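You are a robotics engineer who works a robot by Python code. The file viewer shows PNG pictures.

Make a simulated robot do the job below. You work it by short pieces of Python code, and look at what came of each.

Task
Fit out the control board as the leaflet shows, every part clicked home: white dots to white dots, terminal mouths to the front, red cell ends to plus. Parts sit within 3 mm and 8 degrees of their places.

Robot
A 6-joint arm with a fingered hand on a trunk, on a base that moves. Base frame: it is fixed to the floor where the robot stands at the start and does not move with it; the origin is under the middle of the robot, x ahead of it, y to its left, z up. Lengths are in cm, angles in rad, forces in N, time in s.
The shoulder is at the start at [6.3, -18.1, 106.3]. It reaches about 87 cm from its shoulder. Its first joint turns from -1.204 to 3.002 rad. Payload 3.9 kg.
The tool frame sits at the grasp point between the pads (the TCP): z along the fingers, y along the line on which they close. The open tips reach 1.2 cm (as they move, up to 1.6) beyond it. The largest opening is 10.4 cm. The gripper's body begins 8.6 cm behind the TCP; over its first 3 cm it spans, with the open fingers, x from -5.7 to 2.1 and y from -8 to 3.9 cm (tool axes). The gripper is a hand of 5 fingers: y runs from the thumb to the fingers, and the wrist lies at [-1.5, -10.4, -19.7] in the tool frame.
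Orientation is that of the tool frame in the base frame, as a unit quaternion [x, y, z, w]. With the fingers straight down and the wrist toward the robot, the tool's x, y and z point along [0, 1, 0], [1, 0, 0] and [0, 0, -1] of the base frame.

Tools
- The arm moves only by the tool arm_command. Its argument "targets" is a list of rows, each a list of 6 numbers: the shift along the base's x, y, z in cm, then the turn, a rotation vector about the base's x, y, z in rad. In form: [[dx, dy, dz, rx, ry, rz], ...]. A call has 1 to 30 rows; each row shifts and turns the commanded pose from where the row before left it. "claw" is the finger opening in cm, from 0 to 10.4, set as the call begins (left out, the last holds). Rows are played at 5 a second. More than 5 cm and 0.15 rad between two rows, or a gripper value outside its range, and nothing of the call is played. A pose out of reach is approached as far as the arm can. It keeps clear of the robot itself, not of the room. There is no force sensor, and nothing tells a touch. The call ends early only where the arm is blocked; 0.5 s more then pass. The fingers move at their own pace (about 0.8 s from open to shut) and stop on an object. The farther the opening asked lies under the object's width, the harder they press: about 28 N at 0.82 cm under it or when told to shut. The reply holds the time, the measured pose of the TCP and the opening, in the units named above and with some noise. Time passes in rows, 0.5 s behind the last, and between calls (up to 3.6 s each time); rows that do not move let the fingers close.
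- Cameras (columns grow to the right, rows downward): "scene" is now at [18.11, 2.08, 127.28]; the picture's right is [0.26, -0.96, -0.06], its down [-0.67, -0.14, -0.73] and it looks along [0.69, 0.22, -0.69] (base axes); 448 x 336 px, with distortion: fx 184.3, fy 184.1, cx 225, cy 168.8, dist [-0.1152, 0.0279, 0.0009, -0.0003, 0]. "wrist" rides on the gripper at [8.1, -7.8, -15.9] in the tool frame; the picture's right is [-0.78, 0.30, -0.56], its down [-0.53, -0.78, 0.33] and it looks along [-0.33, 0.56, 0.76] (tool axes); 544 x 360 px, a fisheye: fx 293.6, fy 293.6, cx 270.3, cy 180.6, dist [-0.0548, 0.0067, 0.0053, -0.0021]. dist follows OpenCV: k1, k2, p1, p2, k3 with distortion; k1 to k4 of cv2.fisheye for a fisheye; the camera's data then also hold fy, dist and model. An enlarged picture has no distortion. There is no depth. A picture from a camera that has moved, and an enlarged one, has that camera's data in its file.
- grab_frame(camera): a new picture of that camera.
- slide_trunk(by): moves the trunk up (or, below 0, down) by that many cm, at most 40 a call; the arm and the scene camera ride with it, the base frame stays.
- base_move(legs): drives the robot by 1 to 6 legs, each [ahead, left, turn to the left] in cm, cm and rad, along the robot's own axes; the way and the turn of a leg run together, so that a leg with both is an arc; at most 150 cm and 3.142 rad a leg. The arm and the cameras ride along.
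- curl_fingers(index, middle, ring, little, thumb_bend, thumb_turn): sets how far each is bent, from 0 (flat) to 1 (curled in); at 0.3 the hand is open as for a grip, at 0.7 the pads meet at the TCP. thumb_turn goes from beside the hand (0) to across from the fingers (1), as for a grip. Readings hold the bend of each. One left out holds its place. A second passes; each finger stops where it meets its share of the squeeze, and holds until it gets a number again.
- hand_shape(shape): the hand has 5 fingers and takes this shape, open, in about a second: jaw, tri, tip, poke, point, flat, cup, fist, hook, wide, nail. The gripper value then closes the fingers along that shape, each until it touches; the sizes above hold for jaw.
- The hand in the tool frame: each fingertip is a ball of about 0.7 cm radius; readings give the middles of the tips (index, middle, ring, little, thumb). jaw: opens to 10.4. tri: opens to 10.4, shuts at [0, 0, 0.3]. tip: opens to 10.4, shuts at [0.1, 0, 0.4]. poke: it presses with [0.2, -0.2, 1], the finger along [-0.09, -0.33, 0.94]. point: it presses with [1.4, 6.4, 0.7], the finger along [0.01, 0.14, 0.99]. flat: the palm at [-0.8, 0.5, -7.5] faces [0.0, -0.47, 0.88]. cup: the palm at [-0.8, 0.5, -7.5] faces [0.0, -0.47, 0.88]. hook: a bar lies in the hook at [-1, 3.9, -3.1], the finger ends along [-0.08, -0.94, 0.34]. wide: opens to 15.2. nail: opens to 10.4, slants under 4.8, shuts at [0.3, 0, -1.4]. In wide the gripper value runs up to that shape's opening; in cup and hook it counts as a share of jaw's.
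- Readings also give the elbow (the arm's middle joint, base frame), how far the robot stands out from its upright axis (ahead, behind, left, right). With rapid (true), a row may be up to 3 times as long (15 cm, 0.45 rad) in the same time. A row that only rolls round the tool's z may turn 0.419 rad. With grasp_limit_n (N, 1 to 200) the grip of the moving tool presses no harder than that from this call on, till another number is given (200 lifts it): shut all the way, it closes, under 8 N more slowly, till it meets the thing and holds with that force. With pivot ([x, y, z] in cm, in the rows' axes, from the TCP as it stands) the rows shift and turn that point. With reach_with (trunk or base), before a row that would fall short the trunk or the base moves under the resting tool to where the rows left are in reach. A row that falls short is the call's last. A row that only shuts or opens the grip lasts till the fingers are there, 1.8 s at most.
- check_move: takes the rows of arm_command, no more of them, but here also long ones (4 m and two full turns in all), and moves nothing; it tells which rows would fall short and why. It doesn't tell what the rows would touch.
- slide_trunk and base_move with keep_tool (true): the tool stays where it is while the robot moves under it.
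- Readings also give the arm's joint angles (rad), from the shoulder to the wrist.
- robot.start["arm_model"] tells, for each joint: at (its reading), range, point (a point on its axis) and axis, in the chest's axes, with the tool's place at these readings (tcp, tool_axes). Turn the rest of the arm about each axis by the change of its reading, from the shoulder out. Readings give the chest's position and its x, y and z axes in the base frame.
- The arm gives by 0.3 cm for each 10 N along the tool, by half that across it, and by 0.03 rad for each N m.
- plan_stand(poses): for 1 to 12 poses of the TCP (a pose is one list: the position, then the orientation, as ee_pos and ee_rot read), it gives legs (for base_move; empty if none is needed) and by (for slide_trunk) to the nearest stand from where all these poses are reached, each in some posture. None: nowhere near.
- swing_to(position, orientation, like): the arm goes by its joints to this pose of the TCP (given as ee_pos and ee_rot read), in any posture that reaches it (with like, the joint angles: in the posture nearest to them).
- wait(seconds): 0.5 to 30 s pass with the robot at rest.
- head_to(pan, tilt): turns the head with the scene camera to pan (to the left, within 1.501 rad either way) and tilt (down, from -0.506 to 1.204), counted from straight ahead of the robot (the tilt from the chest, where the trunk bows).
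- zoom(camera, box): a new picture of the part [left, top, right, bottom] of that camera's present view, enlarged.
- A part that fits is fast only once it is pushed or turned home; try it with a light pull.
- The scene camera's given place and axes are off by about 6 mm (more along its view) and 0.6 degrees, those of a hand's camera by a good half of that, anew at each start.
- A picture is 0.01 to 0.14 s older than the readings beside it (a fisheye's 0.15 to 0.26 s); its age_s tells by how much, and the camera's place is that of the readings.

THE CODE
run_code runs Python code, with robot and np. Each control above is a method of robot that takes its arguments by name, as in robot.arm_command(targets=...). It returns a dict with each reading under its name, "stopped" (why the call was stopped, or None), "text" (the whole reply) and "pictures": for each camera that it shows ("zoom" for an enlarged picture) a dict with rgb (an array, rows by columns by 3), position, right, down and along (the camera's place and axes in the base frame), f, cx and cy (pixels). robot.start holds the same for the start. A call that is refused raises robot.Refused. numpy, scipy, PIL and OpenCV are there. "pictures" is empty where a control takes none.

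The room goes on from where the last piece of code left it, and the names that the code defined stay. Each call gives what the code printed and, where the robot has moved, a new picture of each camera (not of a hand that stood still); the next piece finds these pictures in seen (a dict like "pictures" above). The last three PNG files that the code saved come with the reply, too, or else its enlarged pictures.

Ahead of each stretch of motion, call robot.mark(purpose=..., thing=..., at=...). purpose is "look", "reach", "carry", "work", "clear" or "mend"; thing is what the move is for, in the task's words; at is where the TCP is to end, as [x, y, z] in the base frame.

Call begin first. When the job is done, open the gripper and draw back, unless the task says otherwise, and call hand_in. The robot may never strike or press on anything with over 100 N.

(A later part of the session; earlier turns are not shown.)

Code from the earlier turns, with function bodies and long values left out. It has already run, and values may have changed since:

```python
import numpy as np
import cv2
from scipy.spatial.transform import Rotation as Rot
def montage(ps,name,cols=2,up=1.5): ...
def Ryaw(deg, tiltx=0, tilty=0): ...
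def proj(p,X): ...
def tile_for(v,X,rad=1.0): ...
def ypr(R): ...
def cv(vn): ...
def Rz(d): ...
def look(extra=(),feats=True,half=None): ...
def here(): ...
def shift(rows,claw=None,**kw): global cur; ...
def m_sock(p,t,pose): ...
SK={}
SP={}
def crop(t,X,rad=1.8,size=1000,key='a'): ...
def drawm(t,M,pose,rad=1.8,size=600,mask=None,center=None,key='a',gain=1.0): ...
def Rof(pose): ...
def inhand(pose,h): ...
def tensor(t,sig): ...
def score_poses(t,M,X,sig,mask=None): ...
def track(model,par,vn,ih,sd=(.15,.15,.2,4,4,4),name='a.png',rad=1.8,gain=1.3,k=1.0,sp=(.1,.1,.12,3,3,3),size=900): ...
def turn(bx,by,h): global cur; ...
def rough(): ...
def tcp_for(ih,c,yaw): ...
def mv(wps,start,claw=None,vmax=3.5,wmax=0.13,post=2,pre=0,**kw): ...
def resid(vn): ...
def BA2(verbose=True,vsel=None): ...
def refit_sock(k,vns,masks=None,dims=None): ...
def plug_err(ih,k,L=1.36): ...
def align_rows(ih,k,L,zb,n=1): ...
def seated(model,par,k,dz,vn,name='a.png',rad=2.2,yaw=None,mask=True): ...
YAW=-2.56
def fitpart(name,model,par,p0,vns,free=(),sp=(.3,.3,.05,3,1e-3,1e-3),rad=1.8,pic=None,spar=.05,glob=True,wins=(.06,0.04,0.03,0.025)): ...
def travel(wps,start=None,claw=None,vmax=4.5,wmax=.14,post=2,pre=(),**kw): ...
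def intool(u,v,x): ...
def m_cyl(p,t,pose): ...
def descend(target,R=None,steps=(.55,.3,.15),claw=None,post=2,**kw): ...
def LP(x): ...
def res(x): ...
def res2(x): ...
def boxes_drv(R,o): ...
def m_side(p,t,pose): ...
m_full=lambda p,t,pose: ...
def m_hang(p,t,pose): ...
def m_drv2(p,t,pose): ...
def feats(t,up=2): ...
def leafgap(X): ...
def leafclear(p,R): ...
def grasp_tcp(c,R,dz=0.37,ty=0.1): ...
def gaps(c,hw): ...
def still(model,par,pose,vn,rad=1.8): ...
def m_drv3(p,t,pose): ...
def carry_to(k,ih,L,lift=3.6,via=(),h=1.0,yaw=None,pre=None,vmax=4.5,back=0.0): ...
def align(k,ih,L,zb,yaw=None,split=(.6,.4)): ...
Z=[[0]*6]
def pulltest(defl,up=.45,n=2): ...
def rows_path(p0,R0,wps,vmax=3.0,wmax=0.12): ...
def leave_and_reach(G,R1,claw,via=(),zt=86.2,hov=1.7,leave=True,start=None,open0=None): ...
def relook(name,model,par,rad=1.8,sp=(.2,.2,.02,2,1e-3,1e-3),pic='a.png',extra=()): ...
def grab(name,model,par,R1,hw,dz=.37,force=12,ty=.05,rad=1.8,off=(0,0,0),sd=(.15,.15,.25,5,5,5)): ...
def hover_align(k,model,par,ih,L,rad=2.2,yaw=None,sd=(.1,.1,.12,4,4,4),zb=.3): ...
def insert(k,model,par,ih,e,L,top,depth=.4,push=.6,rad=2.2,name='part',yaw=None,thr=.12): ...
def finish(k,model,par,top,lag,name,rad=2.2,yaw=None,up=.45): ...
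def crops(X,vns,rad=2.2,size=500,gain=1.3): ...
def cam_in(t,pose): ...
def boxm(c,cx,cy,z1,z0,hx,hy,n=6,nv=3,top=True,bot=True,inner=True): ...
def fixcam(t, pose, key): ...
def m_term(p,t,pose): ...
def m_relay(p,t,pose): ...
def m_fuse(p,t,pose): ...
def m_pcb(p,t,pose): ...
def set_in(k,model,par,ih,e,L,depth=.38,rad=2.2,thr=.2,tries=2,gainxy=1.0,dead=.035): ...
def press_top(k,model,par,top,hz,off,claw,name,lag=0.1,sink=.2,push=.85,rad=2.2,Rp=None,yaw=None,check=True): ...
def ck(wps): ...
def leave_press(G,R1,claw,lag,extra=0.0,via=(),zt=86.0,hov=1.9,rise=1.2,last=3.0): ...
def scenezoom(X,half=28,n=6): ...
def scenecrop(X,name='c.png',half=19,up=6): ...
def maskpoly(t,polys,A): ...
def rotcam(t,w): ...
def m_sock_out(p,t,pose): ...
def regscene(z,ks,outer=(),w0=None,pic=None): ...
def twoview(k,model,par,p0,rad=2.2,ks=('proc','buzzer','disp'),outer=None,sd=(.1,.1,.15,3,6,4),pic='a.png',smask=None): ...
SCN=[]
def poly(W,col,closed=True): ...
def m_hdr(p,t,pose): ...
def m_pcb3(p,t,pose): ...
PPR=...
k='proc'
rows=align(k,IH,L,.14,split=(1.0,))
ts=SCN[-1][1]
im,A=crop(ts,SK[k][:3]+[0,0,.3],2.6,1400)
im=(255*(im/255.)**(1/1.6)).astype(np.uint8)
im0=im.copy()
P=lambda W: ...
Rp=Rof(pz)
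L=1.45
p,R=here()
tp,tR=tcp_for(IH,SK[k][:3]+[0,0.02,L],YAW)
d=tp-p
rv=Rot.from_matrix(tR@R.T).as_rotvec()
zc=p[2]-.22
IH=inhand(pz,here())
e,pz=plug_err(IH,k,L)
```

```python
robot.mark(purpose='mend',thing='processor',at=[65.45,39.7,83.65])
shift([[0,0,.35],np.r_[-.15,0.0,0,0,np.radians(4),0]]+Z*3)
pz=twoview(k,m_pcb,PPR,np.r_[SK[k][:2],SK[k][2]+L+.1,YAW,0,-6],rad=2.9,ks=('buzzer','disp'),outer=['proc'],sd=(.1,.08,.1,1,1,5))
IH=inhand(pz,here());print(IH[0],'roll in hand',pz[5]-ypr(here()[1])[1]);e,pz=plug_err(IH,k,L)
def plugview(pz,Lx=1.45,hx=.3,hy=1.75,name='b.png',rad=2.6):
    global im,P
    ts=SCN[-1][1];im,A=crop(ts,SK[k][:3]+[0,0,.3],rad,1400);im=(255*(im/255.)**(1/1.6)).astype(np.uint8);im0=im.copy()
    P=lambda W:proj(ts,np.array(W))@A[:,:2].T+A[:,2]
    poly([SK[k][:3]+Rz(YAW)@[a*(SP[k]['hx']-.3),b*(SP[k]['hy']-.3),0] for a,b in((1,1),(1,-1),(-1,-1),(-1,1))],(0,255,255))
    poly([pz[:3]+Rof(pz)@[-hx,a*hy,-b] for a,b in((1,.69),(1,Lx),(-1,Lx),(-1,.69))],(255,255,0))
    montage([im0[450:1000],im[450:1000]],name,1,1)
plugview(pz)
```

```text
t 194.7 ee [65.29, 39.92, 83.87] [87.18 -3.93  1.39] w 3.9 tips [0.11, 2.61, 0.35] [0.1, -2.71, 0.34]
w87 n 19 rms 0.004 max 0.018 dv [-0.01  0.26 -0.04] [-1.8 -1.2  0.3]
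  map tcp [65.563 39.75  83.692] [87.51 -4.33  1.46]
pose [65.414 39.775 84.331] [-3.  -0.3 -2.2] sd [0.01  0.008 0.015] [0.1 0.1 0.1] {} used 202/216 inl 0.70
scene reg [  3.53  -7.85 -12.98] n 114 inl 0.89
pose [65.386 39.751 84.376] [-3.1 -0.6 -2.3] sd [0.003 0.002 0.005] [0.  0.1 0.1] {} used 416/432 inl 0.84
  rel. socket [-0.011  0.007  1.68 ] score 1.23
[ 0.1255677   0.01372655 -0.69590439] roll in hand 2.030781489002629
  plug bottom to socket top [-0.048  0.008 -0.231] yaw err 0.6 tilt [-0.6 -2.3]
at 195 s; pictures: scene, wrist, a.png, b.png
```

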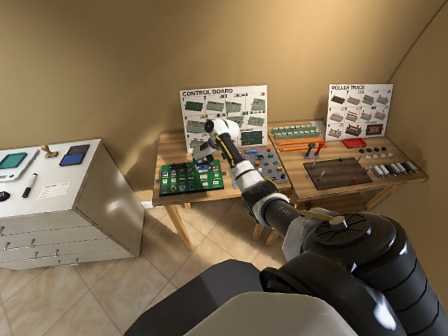

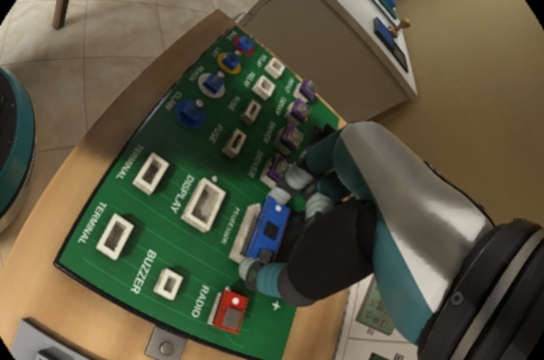

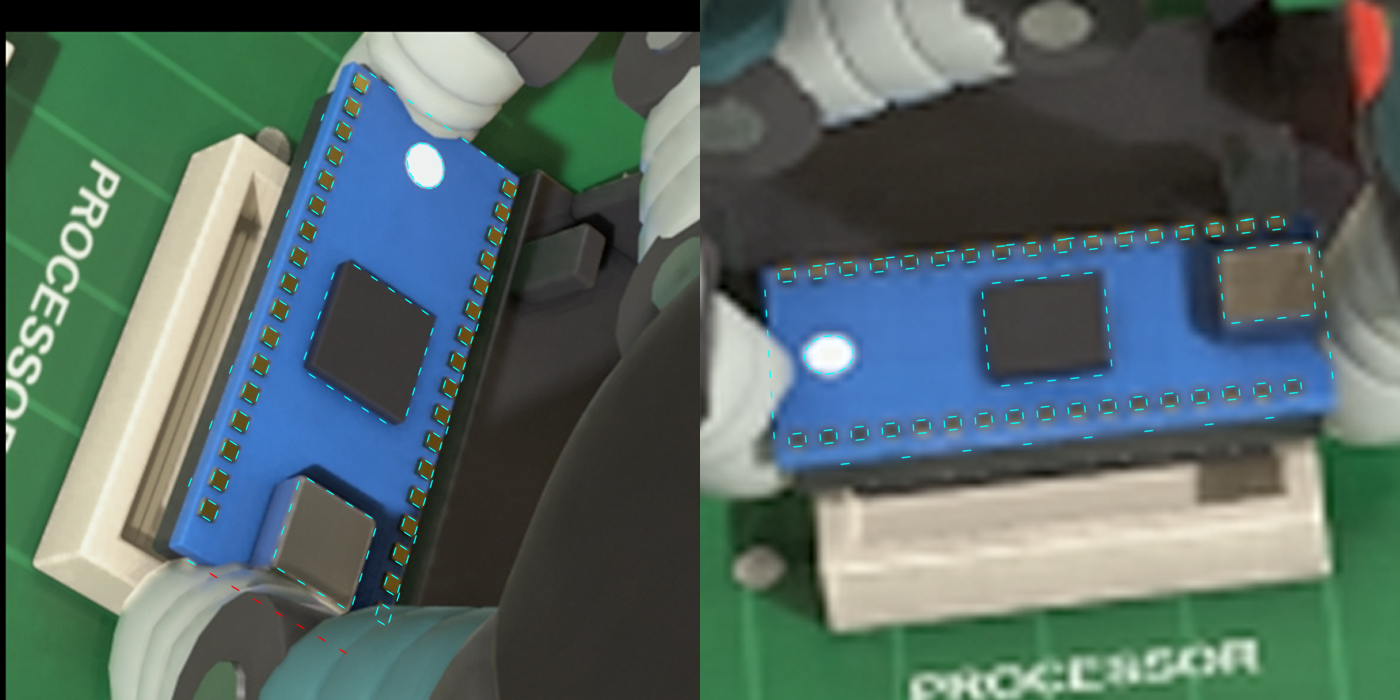

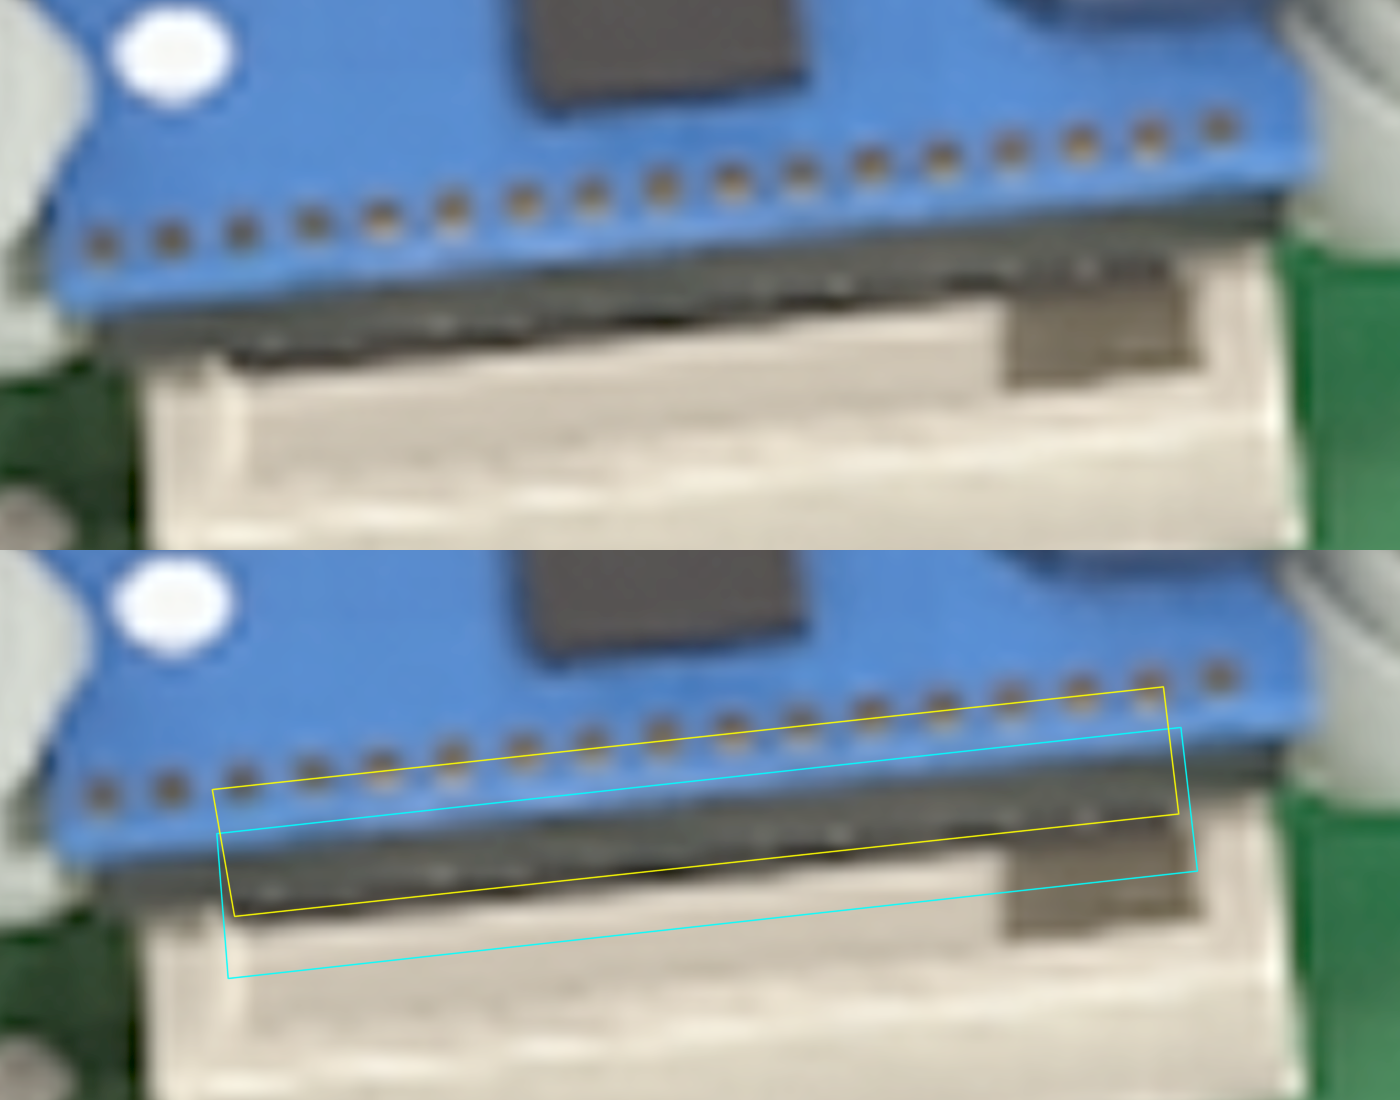

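```python
p0=SK['proc'].copy();p0[0]=65.247;par=dict(SP['proc'],hx=.8)
pzs,par=fitpart('sproc',m_sock,par,p0,['w71','w68','w77','w63'],free=('hx','hy','w','h'),sp=(.1,.1,.03,.5,1e-3,1e-3),rad=2.6,pic='a.png',glob=False,wins=(.06,.04,.03,.025))
ims=[]
for j in ('disp','buzzer','T1','T2','R1','R2','F1','F2'):
    v='w82' if j in('disp','buzzer','T1','T2') else 'w59'
    t=tile_for(cv(v),SK[j][:3],1.8);im=drawm(t,m_sock(SP[j],t,SK[j]),SK[j],1.9,450);cv2.putText(im,j,(5,20),0,.6,(255,255,0),1);ims.append(im)
montage(ims,'b.png',4,1)
```

```text
sproc pose [65.253 39.757 82.686] [-2.5 -0.   0. ] sd [0.002 0.002 0.004] [0.1 0.  0. ] {'hx': 0.803, 'hy': 2.101, 'w': 0.306, 'h': 0.73} used 193/206 inl 0.96
at 195 s; pictures: a.png, b.png
```

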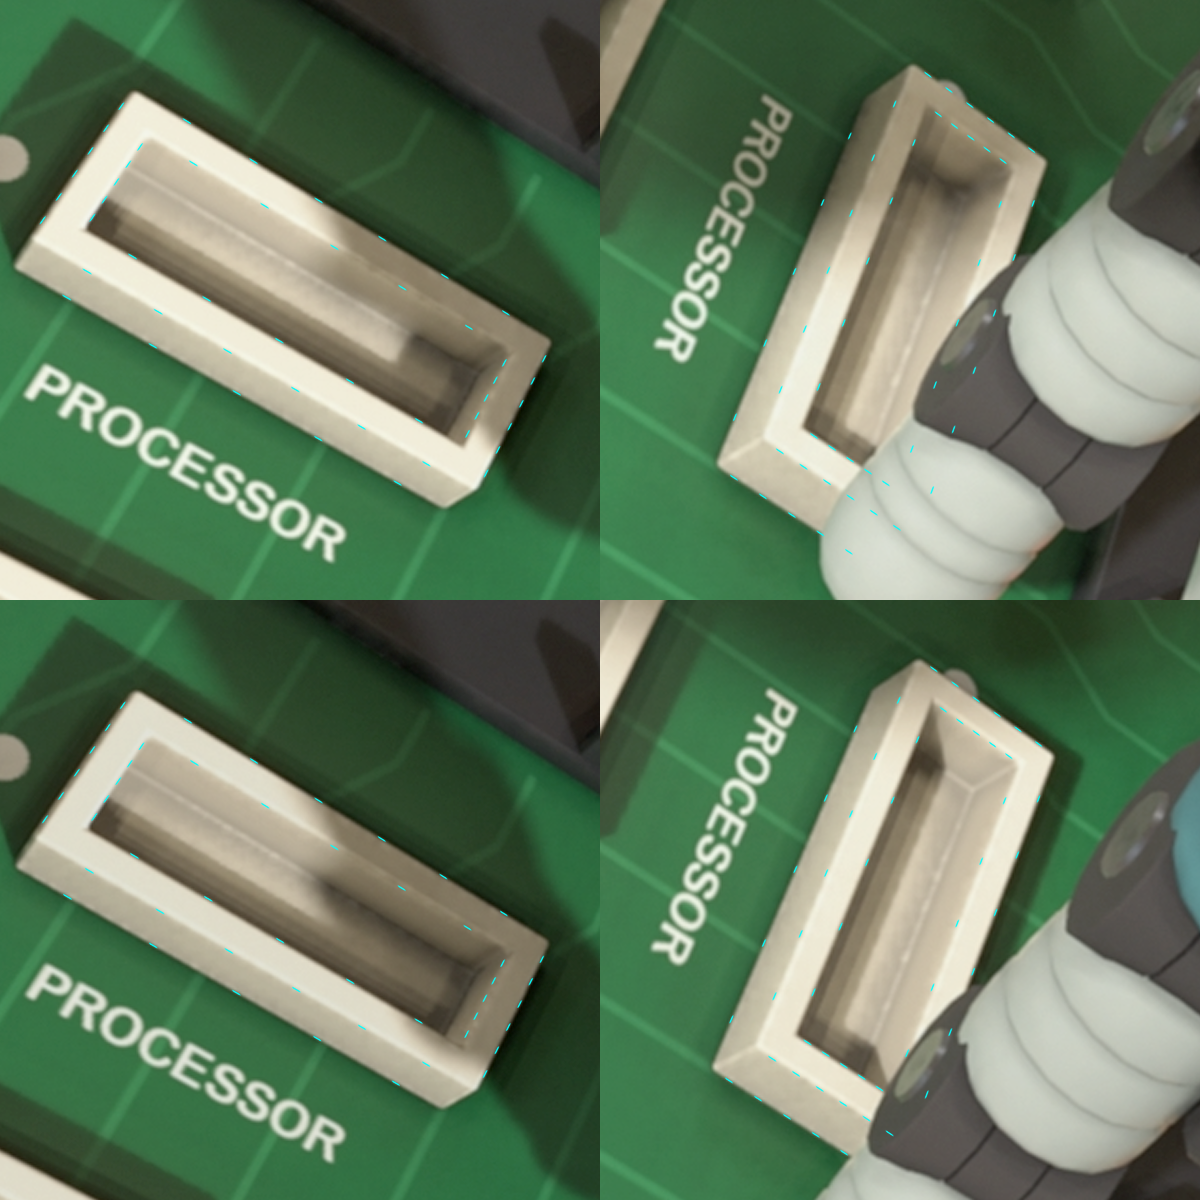

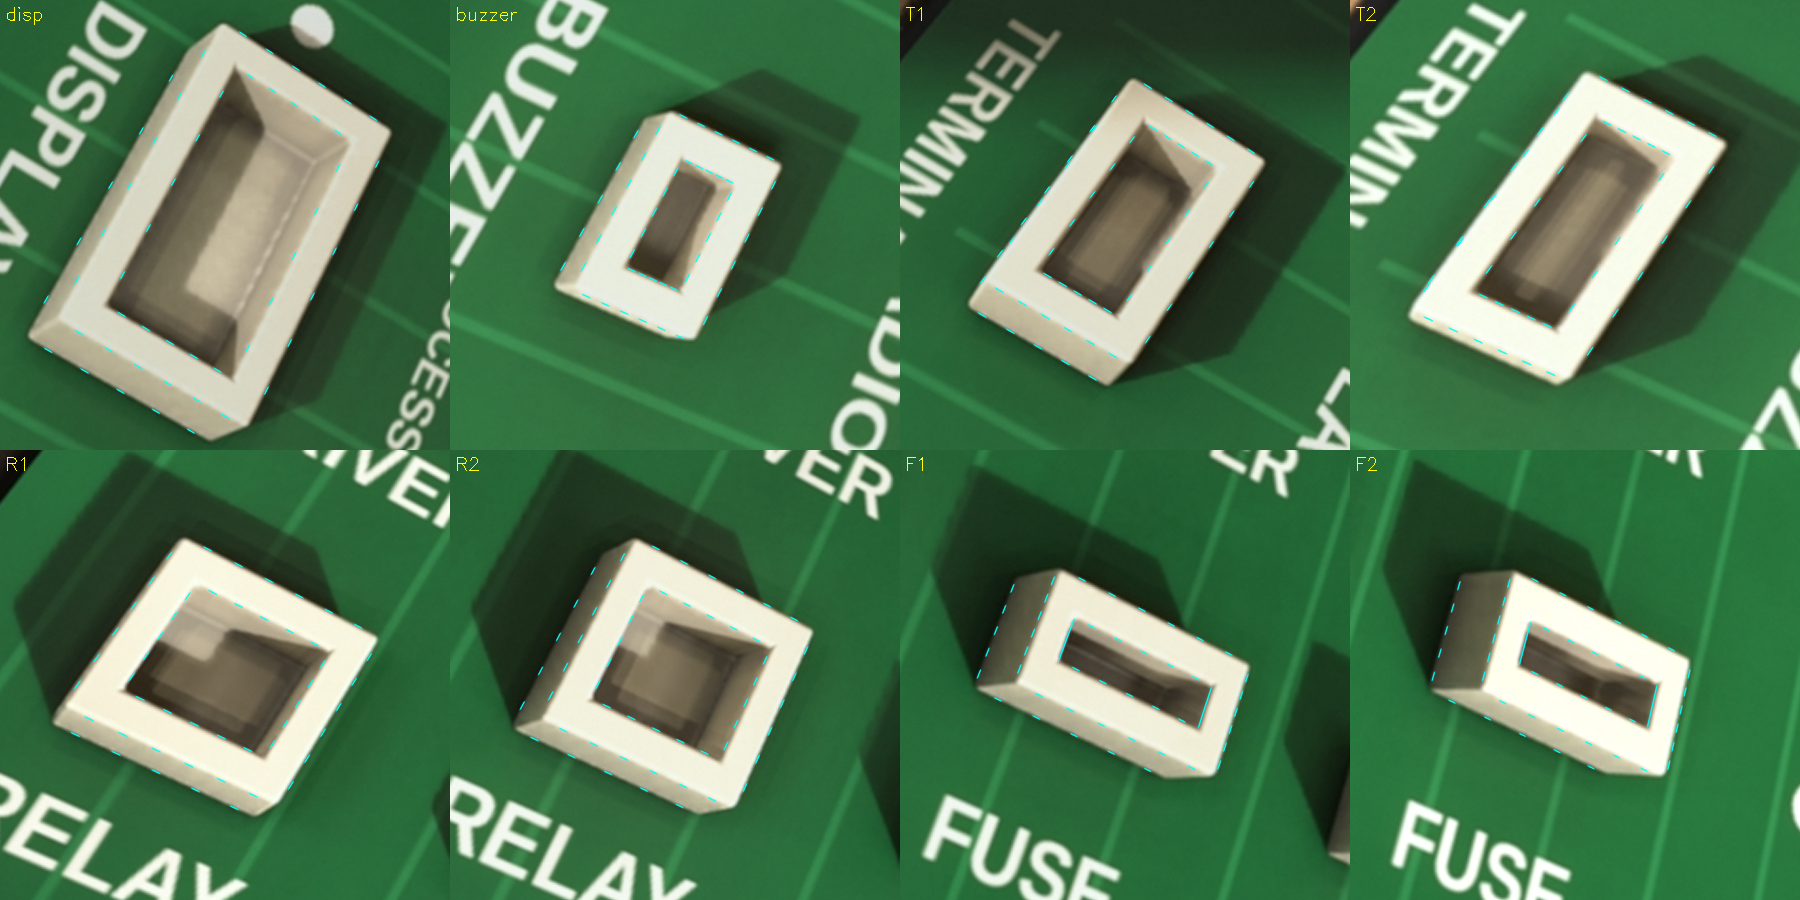

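```python
SK['proc']=pzs.copy();SP['proc']=par;L=1.37
robot.mark(purpose='carry',thing='processor',at=tcp_for(IH,SK[k][:3]+[0,0,.95],YAW)[0].tolist())
rows=align(k,IH,L,.15,split=(1.0,));print(np.round(rows,3))
shift(rows+Z*3)
pz=twoview(k,m_pcb,PPR,np.r_[SK[k][:2],SK[k][2]+L+.15,YAW,0,0],rad=2.9,ks=('buzzer','disp'),outer=['proc'],sd=(.08,.08,.1,1,1,3))
IH=inhand(pz,here());print(IH[0],'roll in hand',pz[5]-ypr(here()[1])[1]);e,pz=plug_err(IH,k,L)
plugview(pz,L,.45)
```

```text
[[-0.16   0.014 -0.177  0.01   0.04   0.01 ]]
t 195.8 ee [65.11, 39.94, 83.47] [87.62 -1.87  1.79] w 3.92 tips [-0.05, 2.58, 0.42] [0.1, -2.71, 0.34]
w88 n 19 rms 0.005 max 0.022 dv [ 0.01  0.2  -0.15] [-0.9 -1.3 -1.9]
  map tcp [65.321 39.701 83.482] [87.97 -2.31  1.81]
pose [65.177 39.719 84.137] [-2.6 -0.3 -3. ] sd [0.009 0.009 0.016] [0.1 0.1 0.1] {} used 203/216 inl 0.67
scene reg [  3.27  -7.73 -12.48] n 115 inl 0.90
pose [65.189 39.729 84.125] [-2.6 -0.2 -3.3] sd [0.003 0.002 0.005] [0.  0.1 0.1] {} used 417/432 inl 0.74
  rel. socket [-0.063 -0.03   1.439] score 1.21
[ 0.10813086  0.04465014 -0.64632613] roll in hand -1.001869113417797
  plug bottom to socket top [-0.015  0.033 -0.071] yaw err 0.0 tilt [-0.2 -3.3]
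at 196 s; pictures: scene, wrist, a.png, b.png
```

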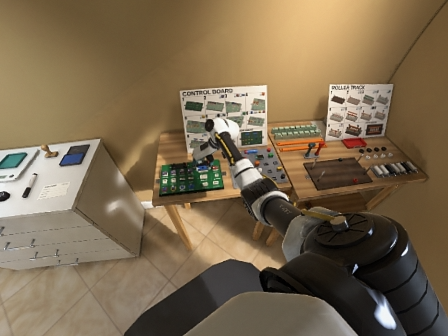

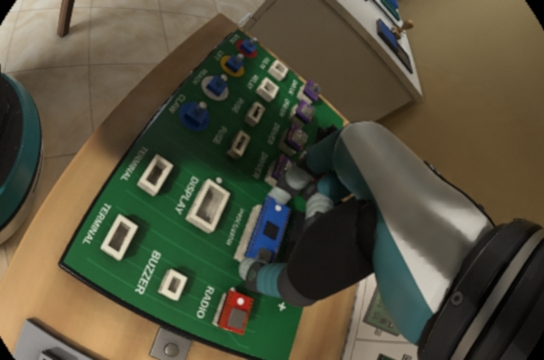

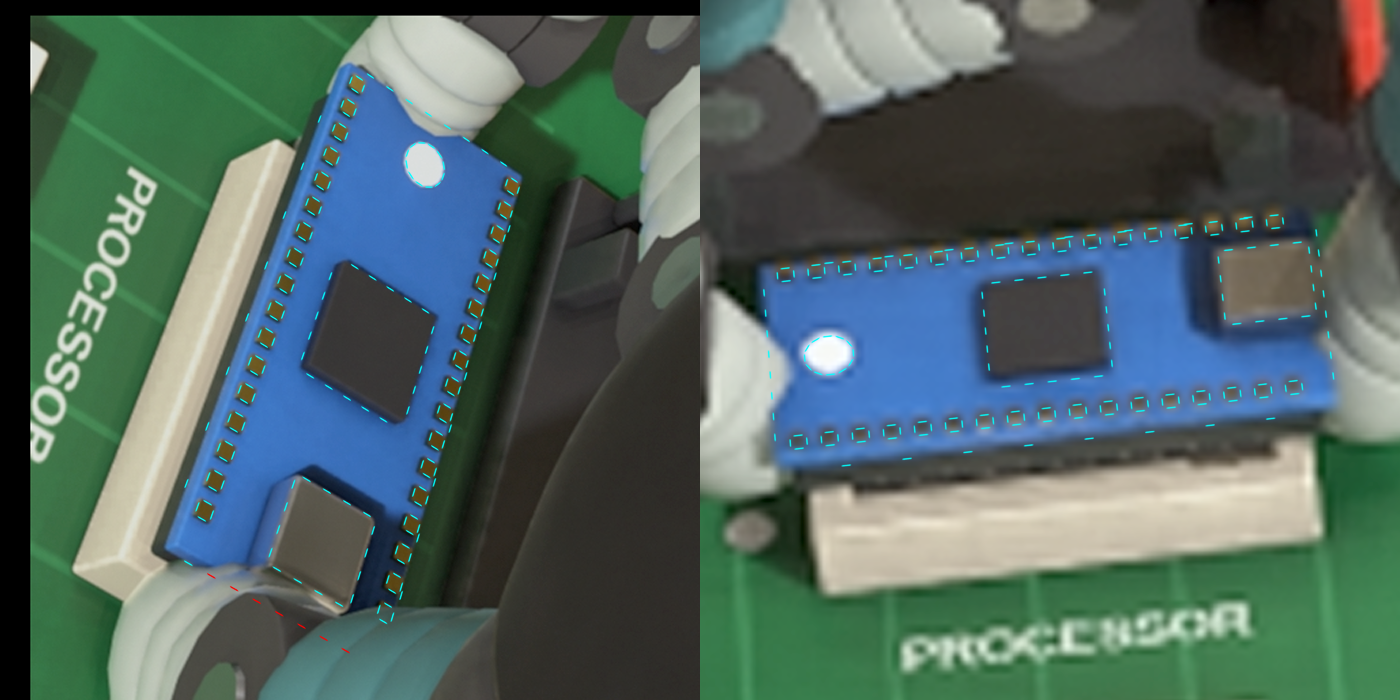

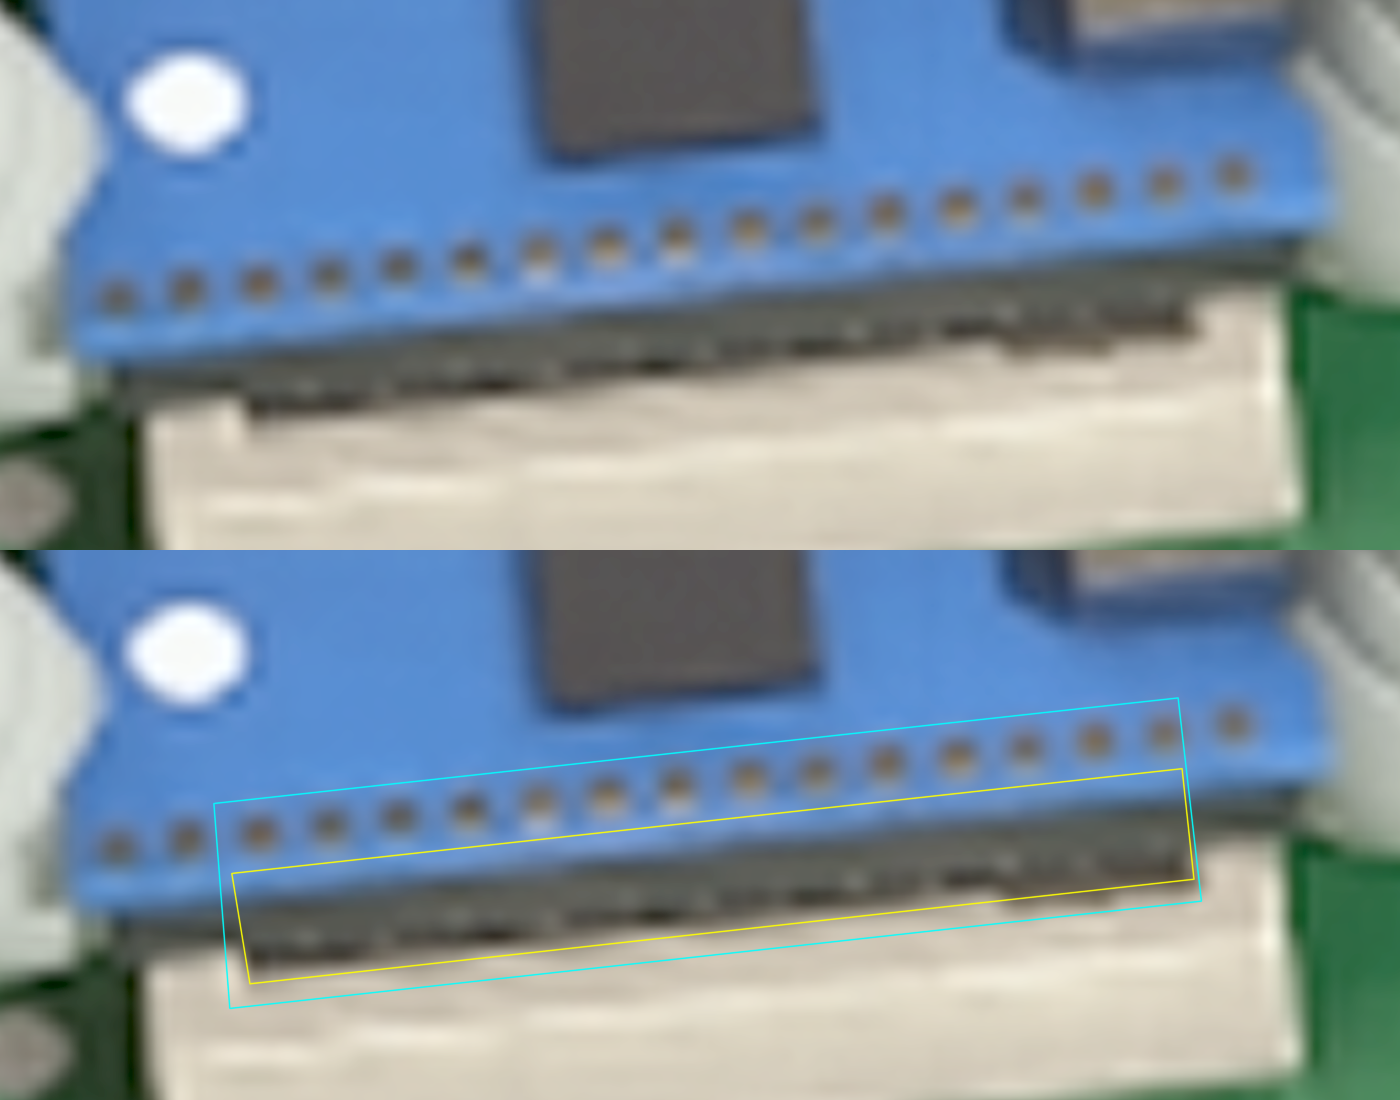

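```python
L=1.28;p,R=here();zc=p[2]-.5
shift([[0.02,0.01,-.2],[0,0,-.15],[0,0,-.15]]+Z*2)
pz=twoview(k,m_pcb,PPR,np.r_[SK[k][:2],SK[k][2]+1.1,YAW,0,0],rad=2.9,ks=('buzzer','disp'),outer=['proc'],sd=(.08,.08,.15,1,1,4))
IH=inhand(pz,here());print(IH[0],'roll in hand',pz[5]-ypr(here()[1])[1],'lag',here()[0][2]-zc);e,pz=plug_err(IH,k,L)
plugview(pz,L,.45)
```

```text
t 196.8 ee [64.95, 39.98, 83.36] [87.62 -1.98  1.79] w 3.92 tips [-0.05, 2.58, 0.42] [0.1, -2.71, 0.34]
w89 n 19 rms 0.004 max 0.017 dv [-0.07  0.24 -0.06] [-2.3 -4.3 -0.2]
  map tcp [65.314 39.753 83.238] [87.98 -2.42  1.92]
pose [65.147 39.764 83.977] [-2.7 -0.  -4.2] sd [0.009 0.009 0.015] [0.1 0.1 0.1] {} used 205/216 inl 0.67
scene reg [  2.96  -7.67 -12.33] n 115 inl 0.95
pose [65.168 39.782 83.951] [-2.7 -0.  -4.6] sd [0.003 0.003 0.005] [0.  0.1 0.1] {} used 417/432 inl 0.79
  rel. socket [-0.086  0.021  1.265] score 1.21
[ 0.11733407  0.0481166  -0.71773181] roll in hand -2.21020291877894 lag 0.25548601236538104
  plug bottom to socket top [-0.018 -0.025  0.01 ] yaw err 0.1 tilt [-0.  -4.6]
at 197 s; pictures: scene, wrist, a.png, b.png
```

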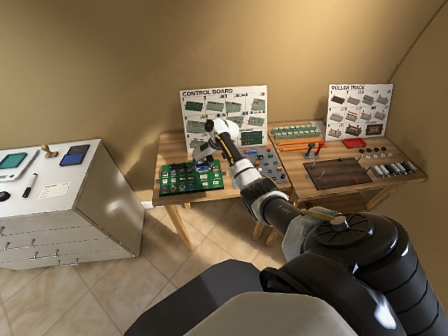

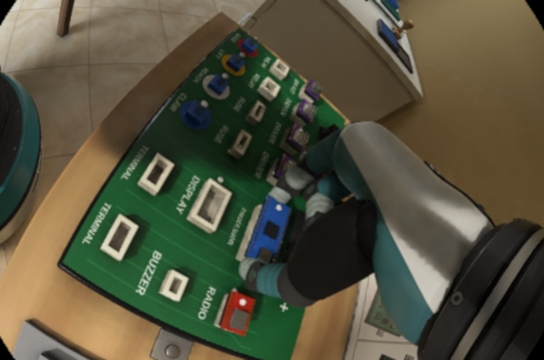

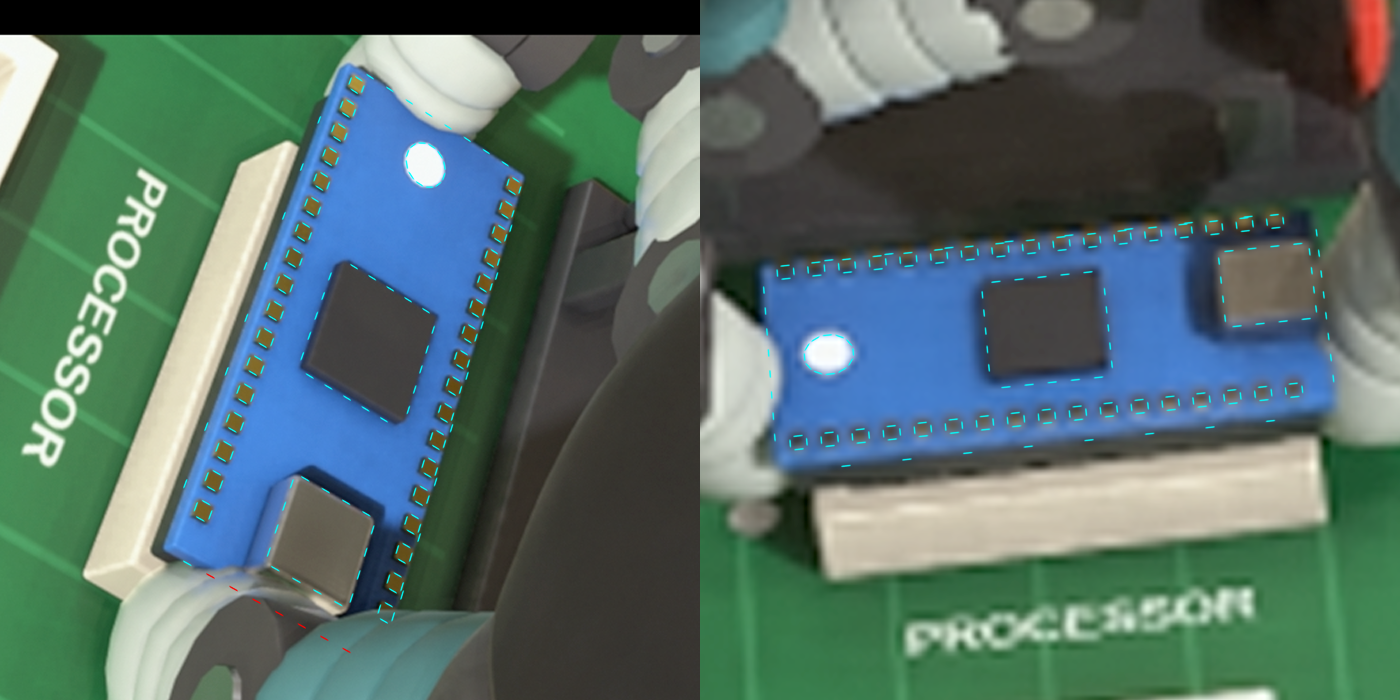

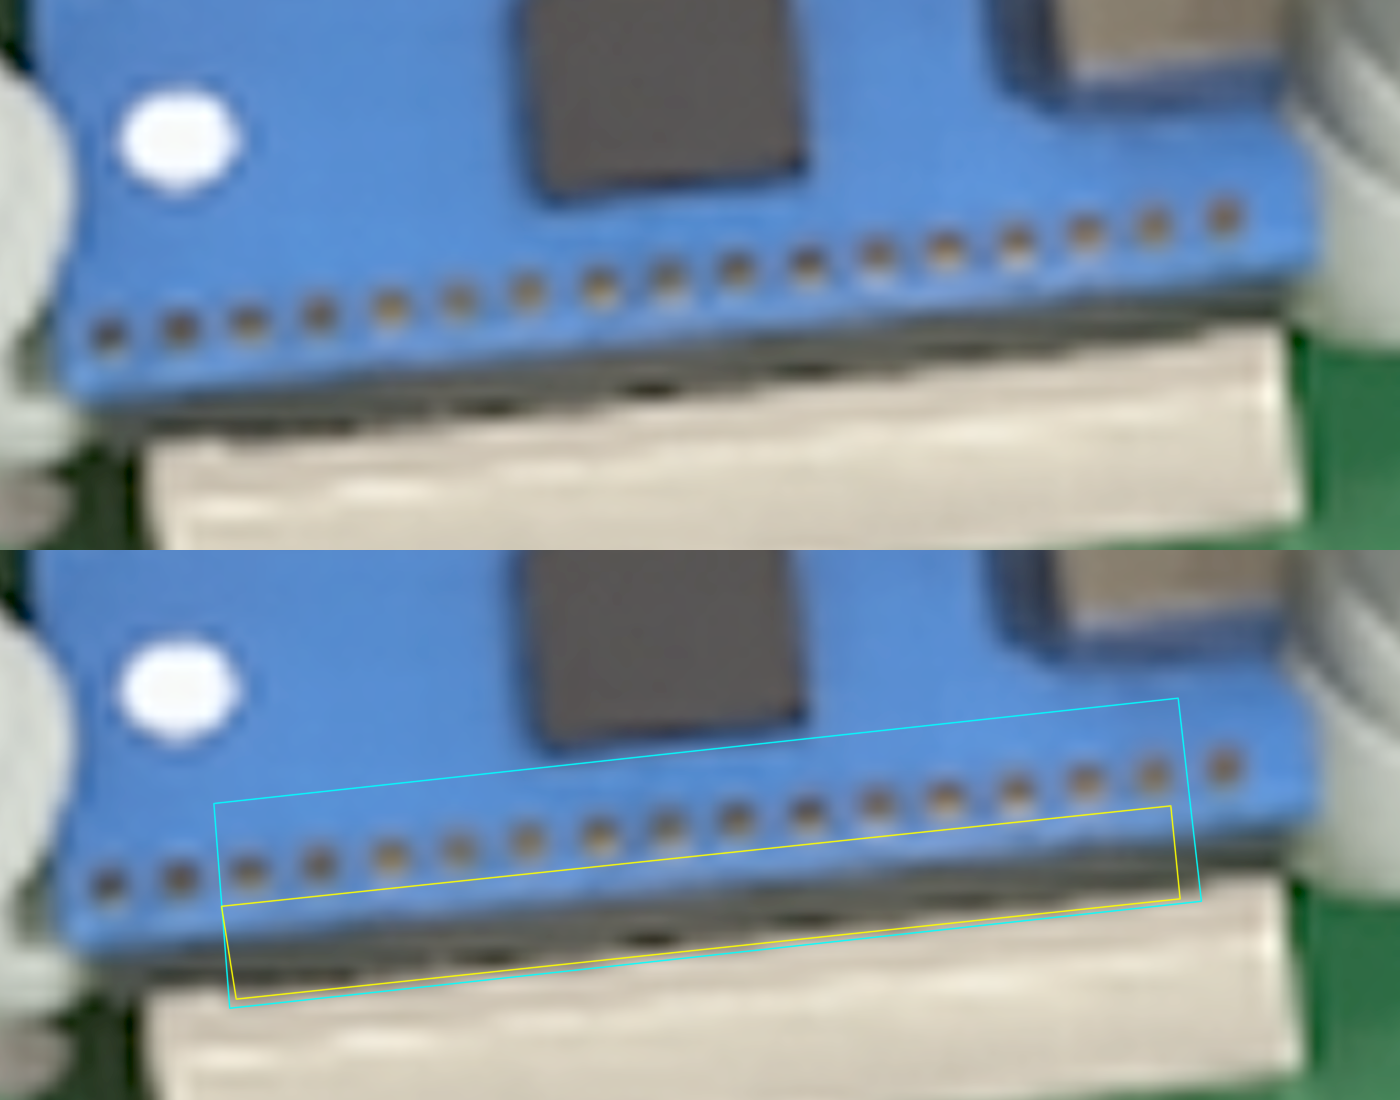

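```python
shift([[0.07,-0.02,0],[0,0,-.12],[0,0,-.13]]+Z*2);zc-=.25
pz=twoview(k,m_pcb,PPR,np.r_[SK[k][:2],SK[k][2]+1.1,YAW,0,0],rad=2.9,ks=('buzzer','disp'),outer=['proc'],sd=(.08,.08,.15,1,1,4))
IH=inhand(pz,here());print(IH[0],'roll in hand',pz[5]-ypr(here()[1])[1],'lag',here()[0][2]-zc);e,pz=plug_err(IH,k,L)
```

```text
t 197.9 ee [65.12, 40.03, 83.21] [87.62 -1.98  1.79] w 3.96 tips [0.05, 2.64, 0.36] [0.1, -2.71, 0.34]
w90 n 19 rms 0.005 max 0.023 dv [ 0.08  0.29 -0.16] [-2.2 -1.2  0.7]
  map tcp [65.411 39.763 83.115] [87.97 -2.44  1.97]
pose [65.247 39.748 83.906] [-2.8  0.9 -0.4] sd [0.009 0.009 0.015] [0.1 0.1 0.1] {} used 202/216 inl 0.69
scene reg [  3.01  -7.59 -12.24] n 115 inl 0.94
pose [65.259 39.757 83.893] [-2.9  0.8 -0.7] sd [0.003 0.002 0.005] [0.1 0.1 0.1] {} used 423/432 inl 0.75
  rel. socket [6.000e-03 1.000e-03 1.208e+00] score 1.22
[ 0.11930912  0.01657839 -0.78381998] roll in hand 1.7567125649831117 lag 0.38288851687791237
  plug bottom to socket top [-0.021 -0.019  0.072] yaw err 0.3 tilt [ 0.8 -0.7]
at 198 s; pictures: scene, wrist, a.png
```

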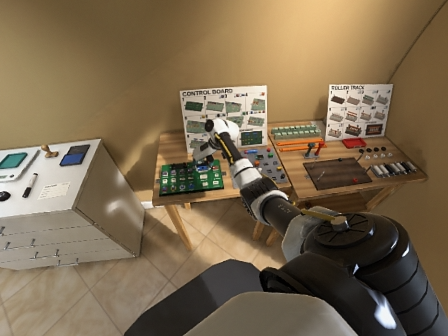

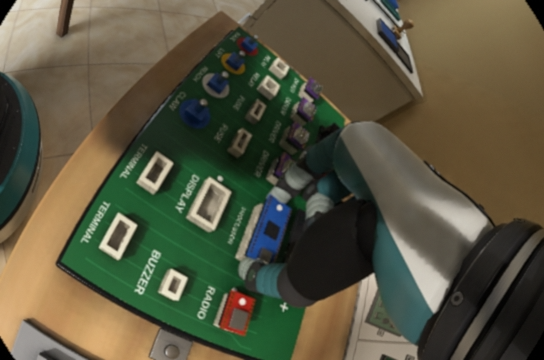

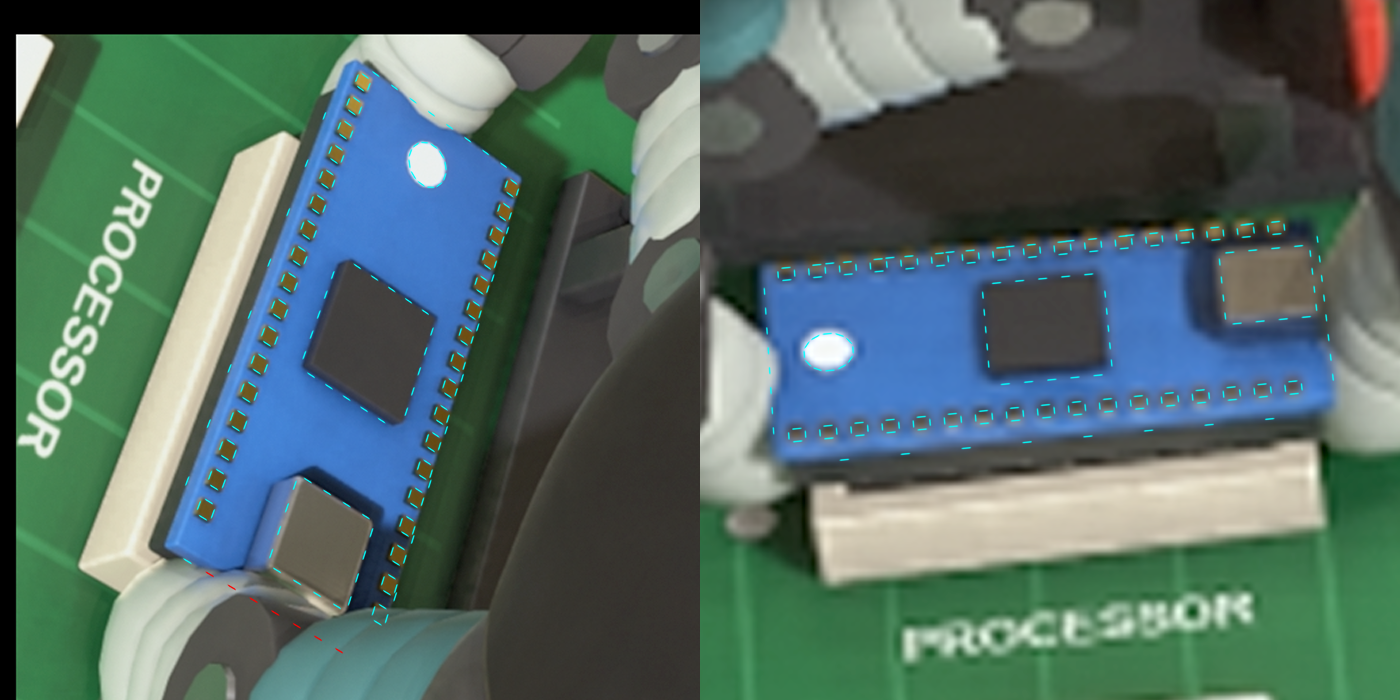

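```python
def press2(k,model,par,top,hz,off,claw,name,lag,high,push=.8,rad=2.2,Rp=None,close=0.15,yaw=None,c0=None):
    p,R=here();Rp=R if Rp is None else Rp
    c=(SK[k][:3] if c0 is None else c0)+Rz(YAW)@[off[0],off[1],top+hz];T=c-Rp@[0.03,-0.05,0.3]+[0,0,.30]
    rv=Rot.from_matrix(Rp@R.T).as_rotvec();robot.mark(purpose='work',thing=name,at=T.tolist())
    up=T[2]+high+.75-(p[2]-lag)
    shift([[0,0,lag],[0,0,(up-lag)*.45],[0,0,(up-lag)*.4],np.r_[(T-p)[:2],(up-lag)*.15,rv]]+Z,claw=claw,grasp_limit_n=12)
    vn,p,R=look([c]);p0=np.r_[SK[k][:2],SK[k][2]+top+high,YAW if yaw is None else yaw,0,0]
    pz,_=track(model,par,vn,inhand(p0,here()),sd=(.05,.05,.2,1.5,2,2),rad=rad,name='b.png',size=700);print('  rel',(pz[:3]-SK[k][:3]).round(3))
    if np.abs(pz[:2]-SK[k][:2]).max()>.15 or np.abs(pz[4:]).max()>5: raise RuntimeError('part askew')
    return T
def press3(k,model,par,top,T,push=.8,rad=2.2,close=.15,yaw=None,pic='a.png'):
    p,R=here();d=p[2]-T[2]+push;exy=(T-p)[:2];exy=np.where(np.abs(exy)<.08,0,exy);n=max(3,int(np.ceil((d-.3)/.4)))
    shift([[exy[0],exy[1],-.02],[0,0,-.08],[0,0,-.2]]+[[0,0,-(d-.3)/n]]*n+Z*2,claw=close);zc=p[2]-d
    vn,p,R=look([SK[k][:3]+[0,0,top]]);lag=p[2]-zc;print('  lag %.2f'%lag)
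    p0=np.r_[SK[k][:2],SK[k][2]+top+.1,YAW if yaw is None else yaw,0,0]
    pz,_=track(model,par,vn,inhand(p0,here()),sd=(.04,.04,.2,1.5,2,2),rad=rad,name=pic,size=800);print('  rel',(pz[:3]-SK[k][:3]).round(3))
    return lag,pz
T=press2(k,m_pcb,PPR,.69,.13,(0,0),4.9,'processor',.38,.52,rad=2.9,Rp=Ryaw(YAW+90))
```

```text
t 200.0 ee [64.89, 39.8, 85.43] [87.14  1.04 -0.32] w 4.8 tips [0.05, 3.1, 0.39] [0.02, -3.14, 0.32]
w91 n 19 rms 0.002 max 0.005 dv [-0.03  0.11 -0.11] [-1.5 -1.7 -1.8]
  map tcp [65.191 39.686 85.436] [87.42  0.45 -0.2 ]
  search [65.26 39.73 83.86 -3.02  2.56 -0.64] 1.227
pose [65.269 39.74  83.826] [-2.8  2.9 -0.1] sd [0.009 0.008 0.019] [0.1 0.1 0.1] {} used 189/216 inl 0.87
  in hand [-0.088  0.065  1.609] moved [-0.017 -0.015  0.069] [-2.9  0.1  0.2]
  rel [ 0.016 -0.016  1.141]
at 200 s; pictures: scene, wrist, b.png
```

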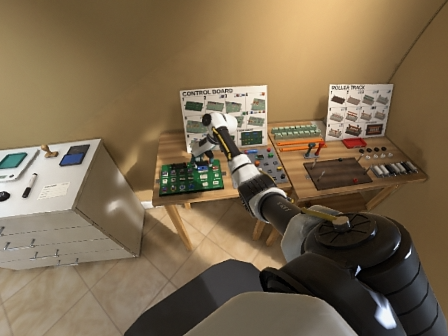

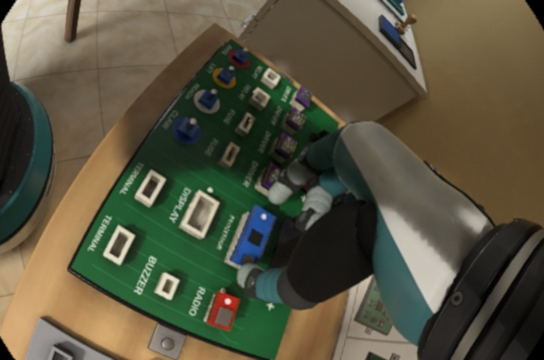

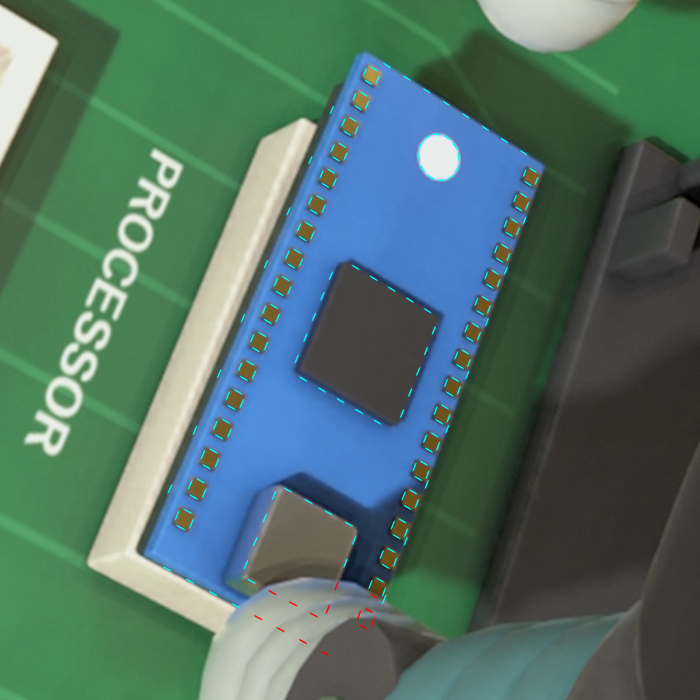

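```python
T=T+[0.02,.6,0]
lag,pz=press3(k,m_pcb,PPR,.69,T,push=.75,rad=2.9)
z=scenecrop(SK[k][:3]+[0,.3,.7],up=5)
```

```text
t 202.5 ee [65.14, 40.55, 84.7] [86.91  0.15 -1.14] w 1.64 tips [0.0, 1.98, 0.37] [0.07, -1.98, 0.46]
w92 n 19 rms 0.003 max 0.008 dv [-0.04  0.25 -0.11] [-1.5 -1.4 -0.1]
  map tcp [65.495 40.271 84.674] [87.3  -0.21 -1.06]
  lag 1.32
  search [65.26 39.76 83.87 -3.16 10.32 -1.84] 0.614
pose [65.268 39.767 83.845] [-2.6 11.9 -0.9] sd [0.01  0.009 0.02 ] [0.1 0.2 0.2] {} used 133/216 inl 0.93
  in hand [ 0.207 -0.499  0.837] moved [-0.016  0.005 -0.37 ] [-11.9  -0.4   0.1]
  rel [0.015 0.011 1.16 ]
at 202 s; pictures: scene, wrist, a.png, c.png
```

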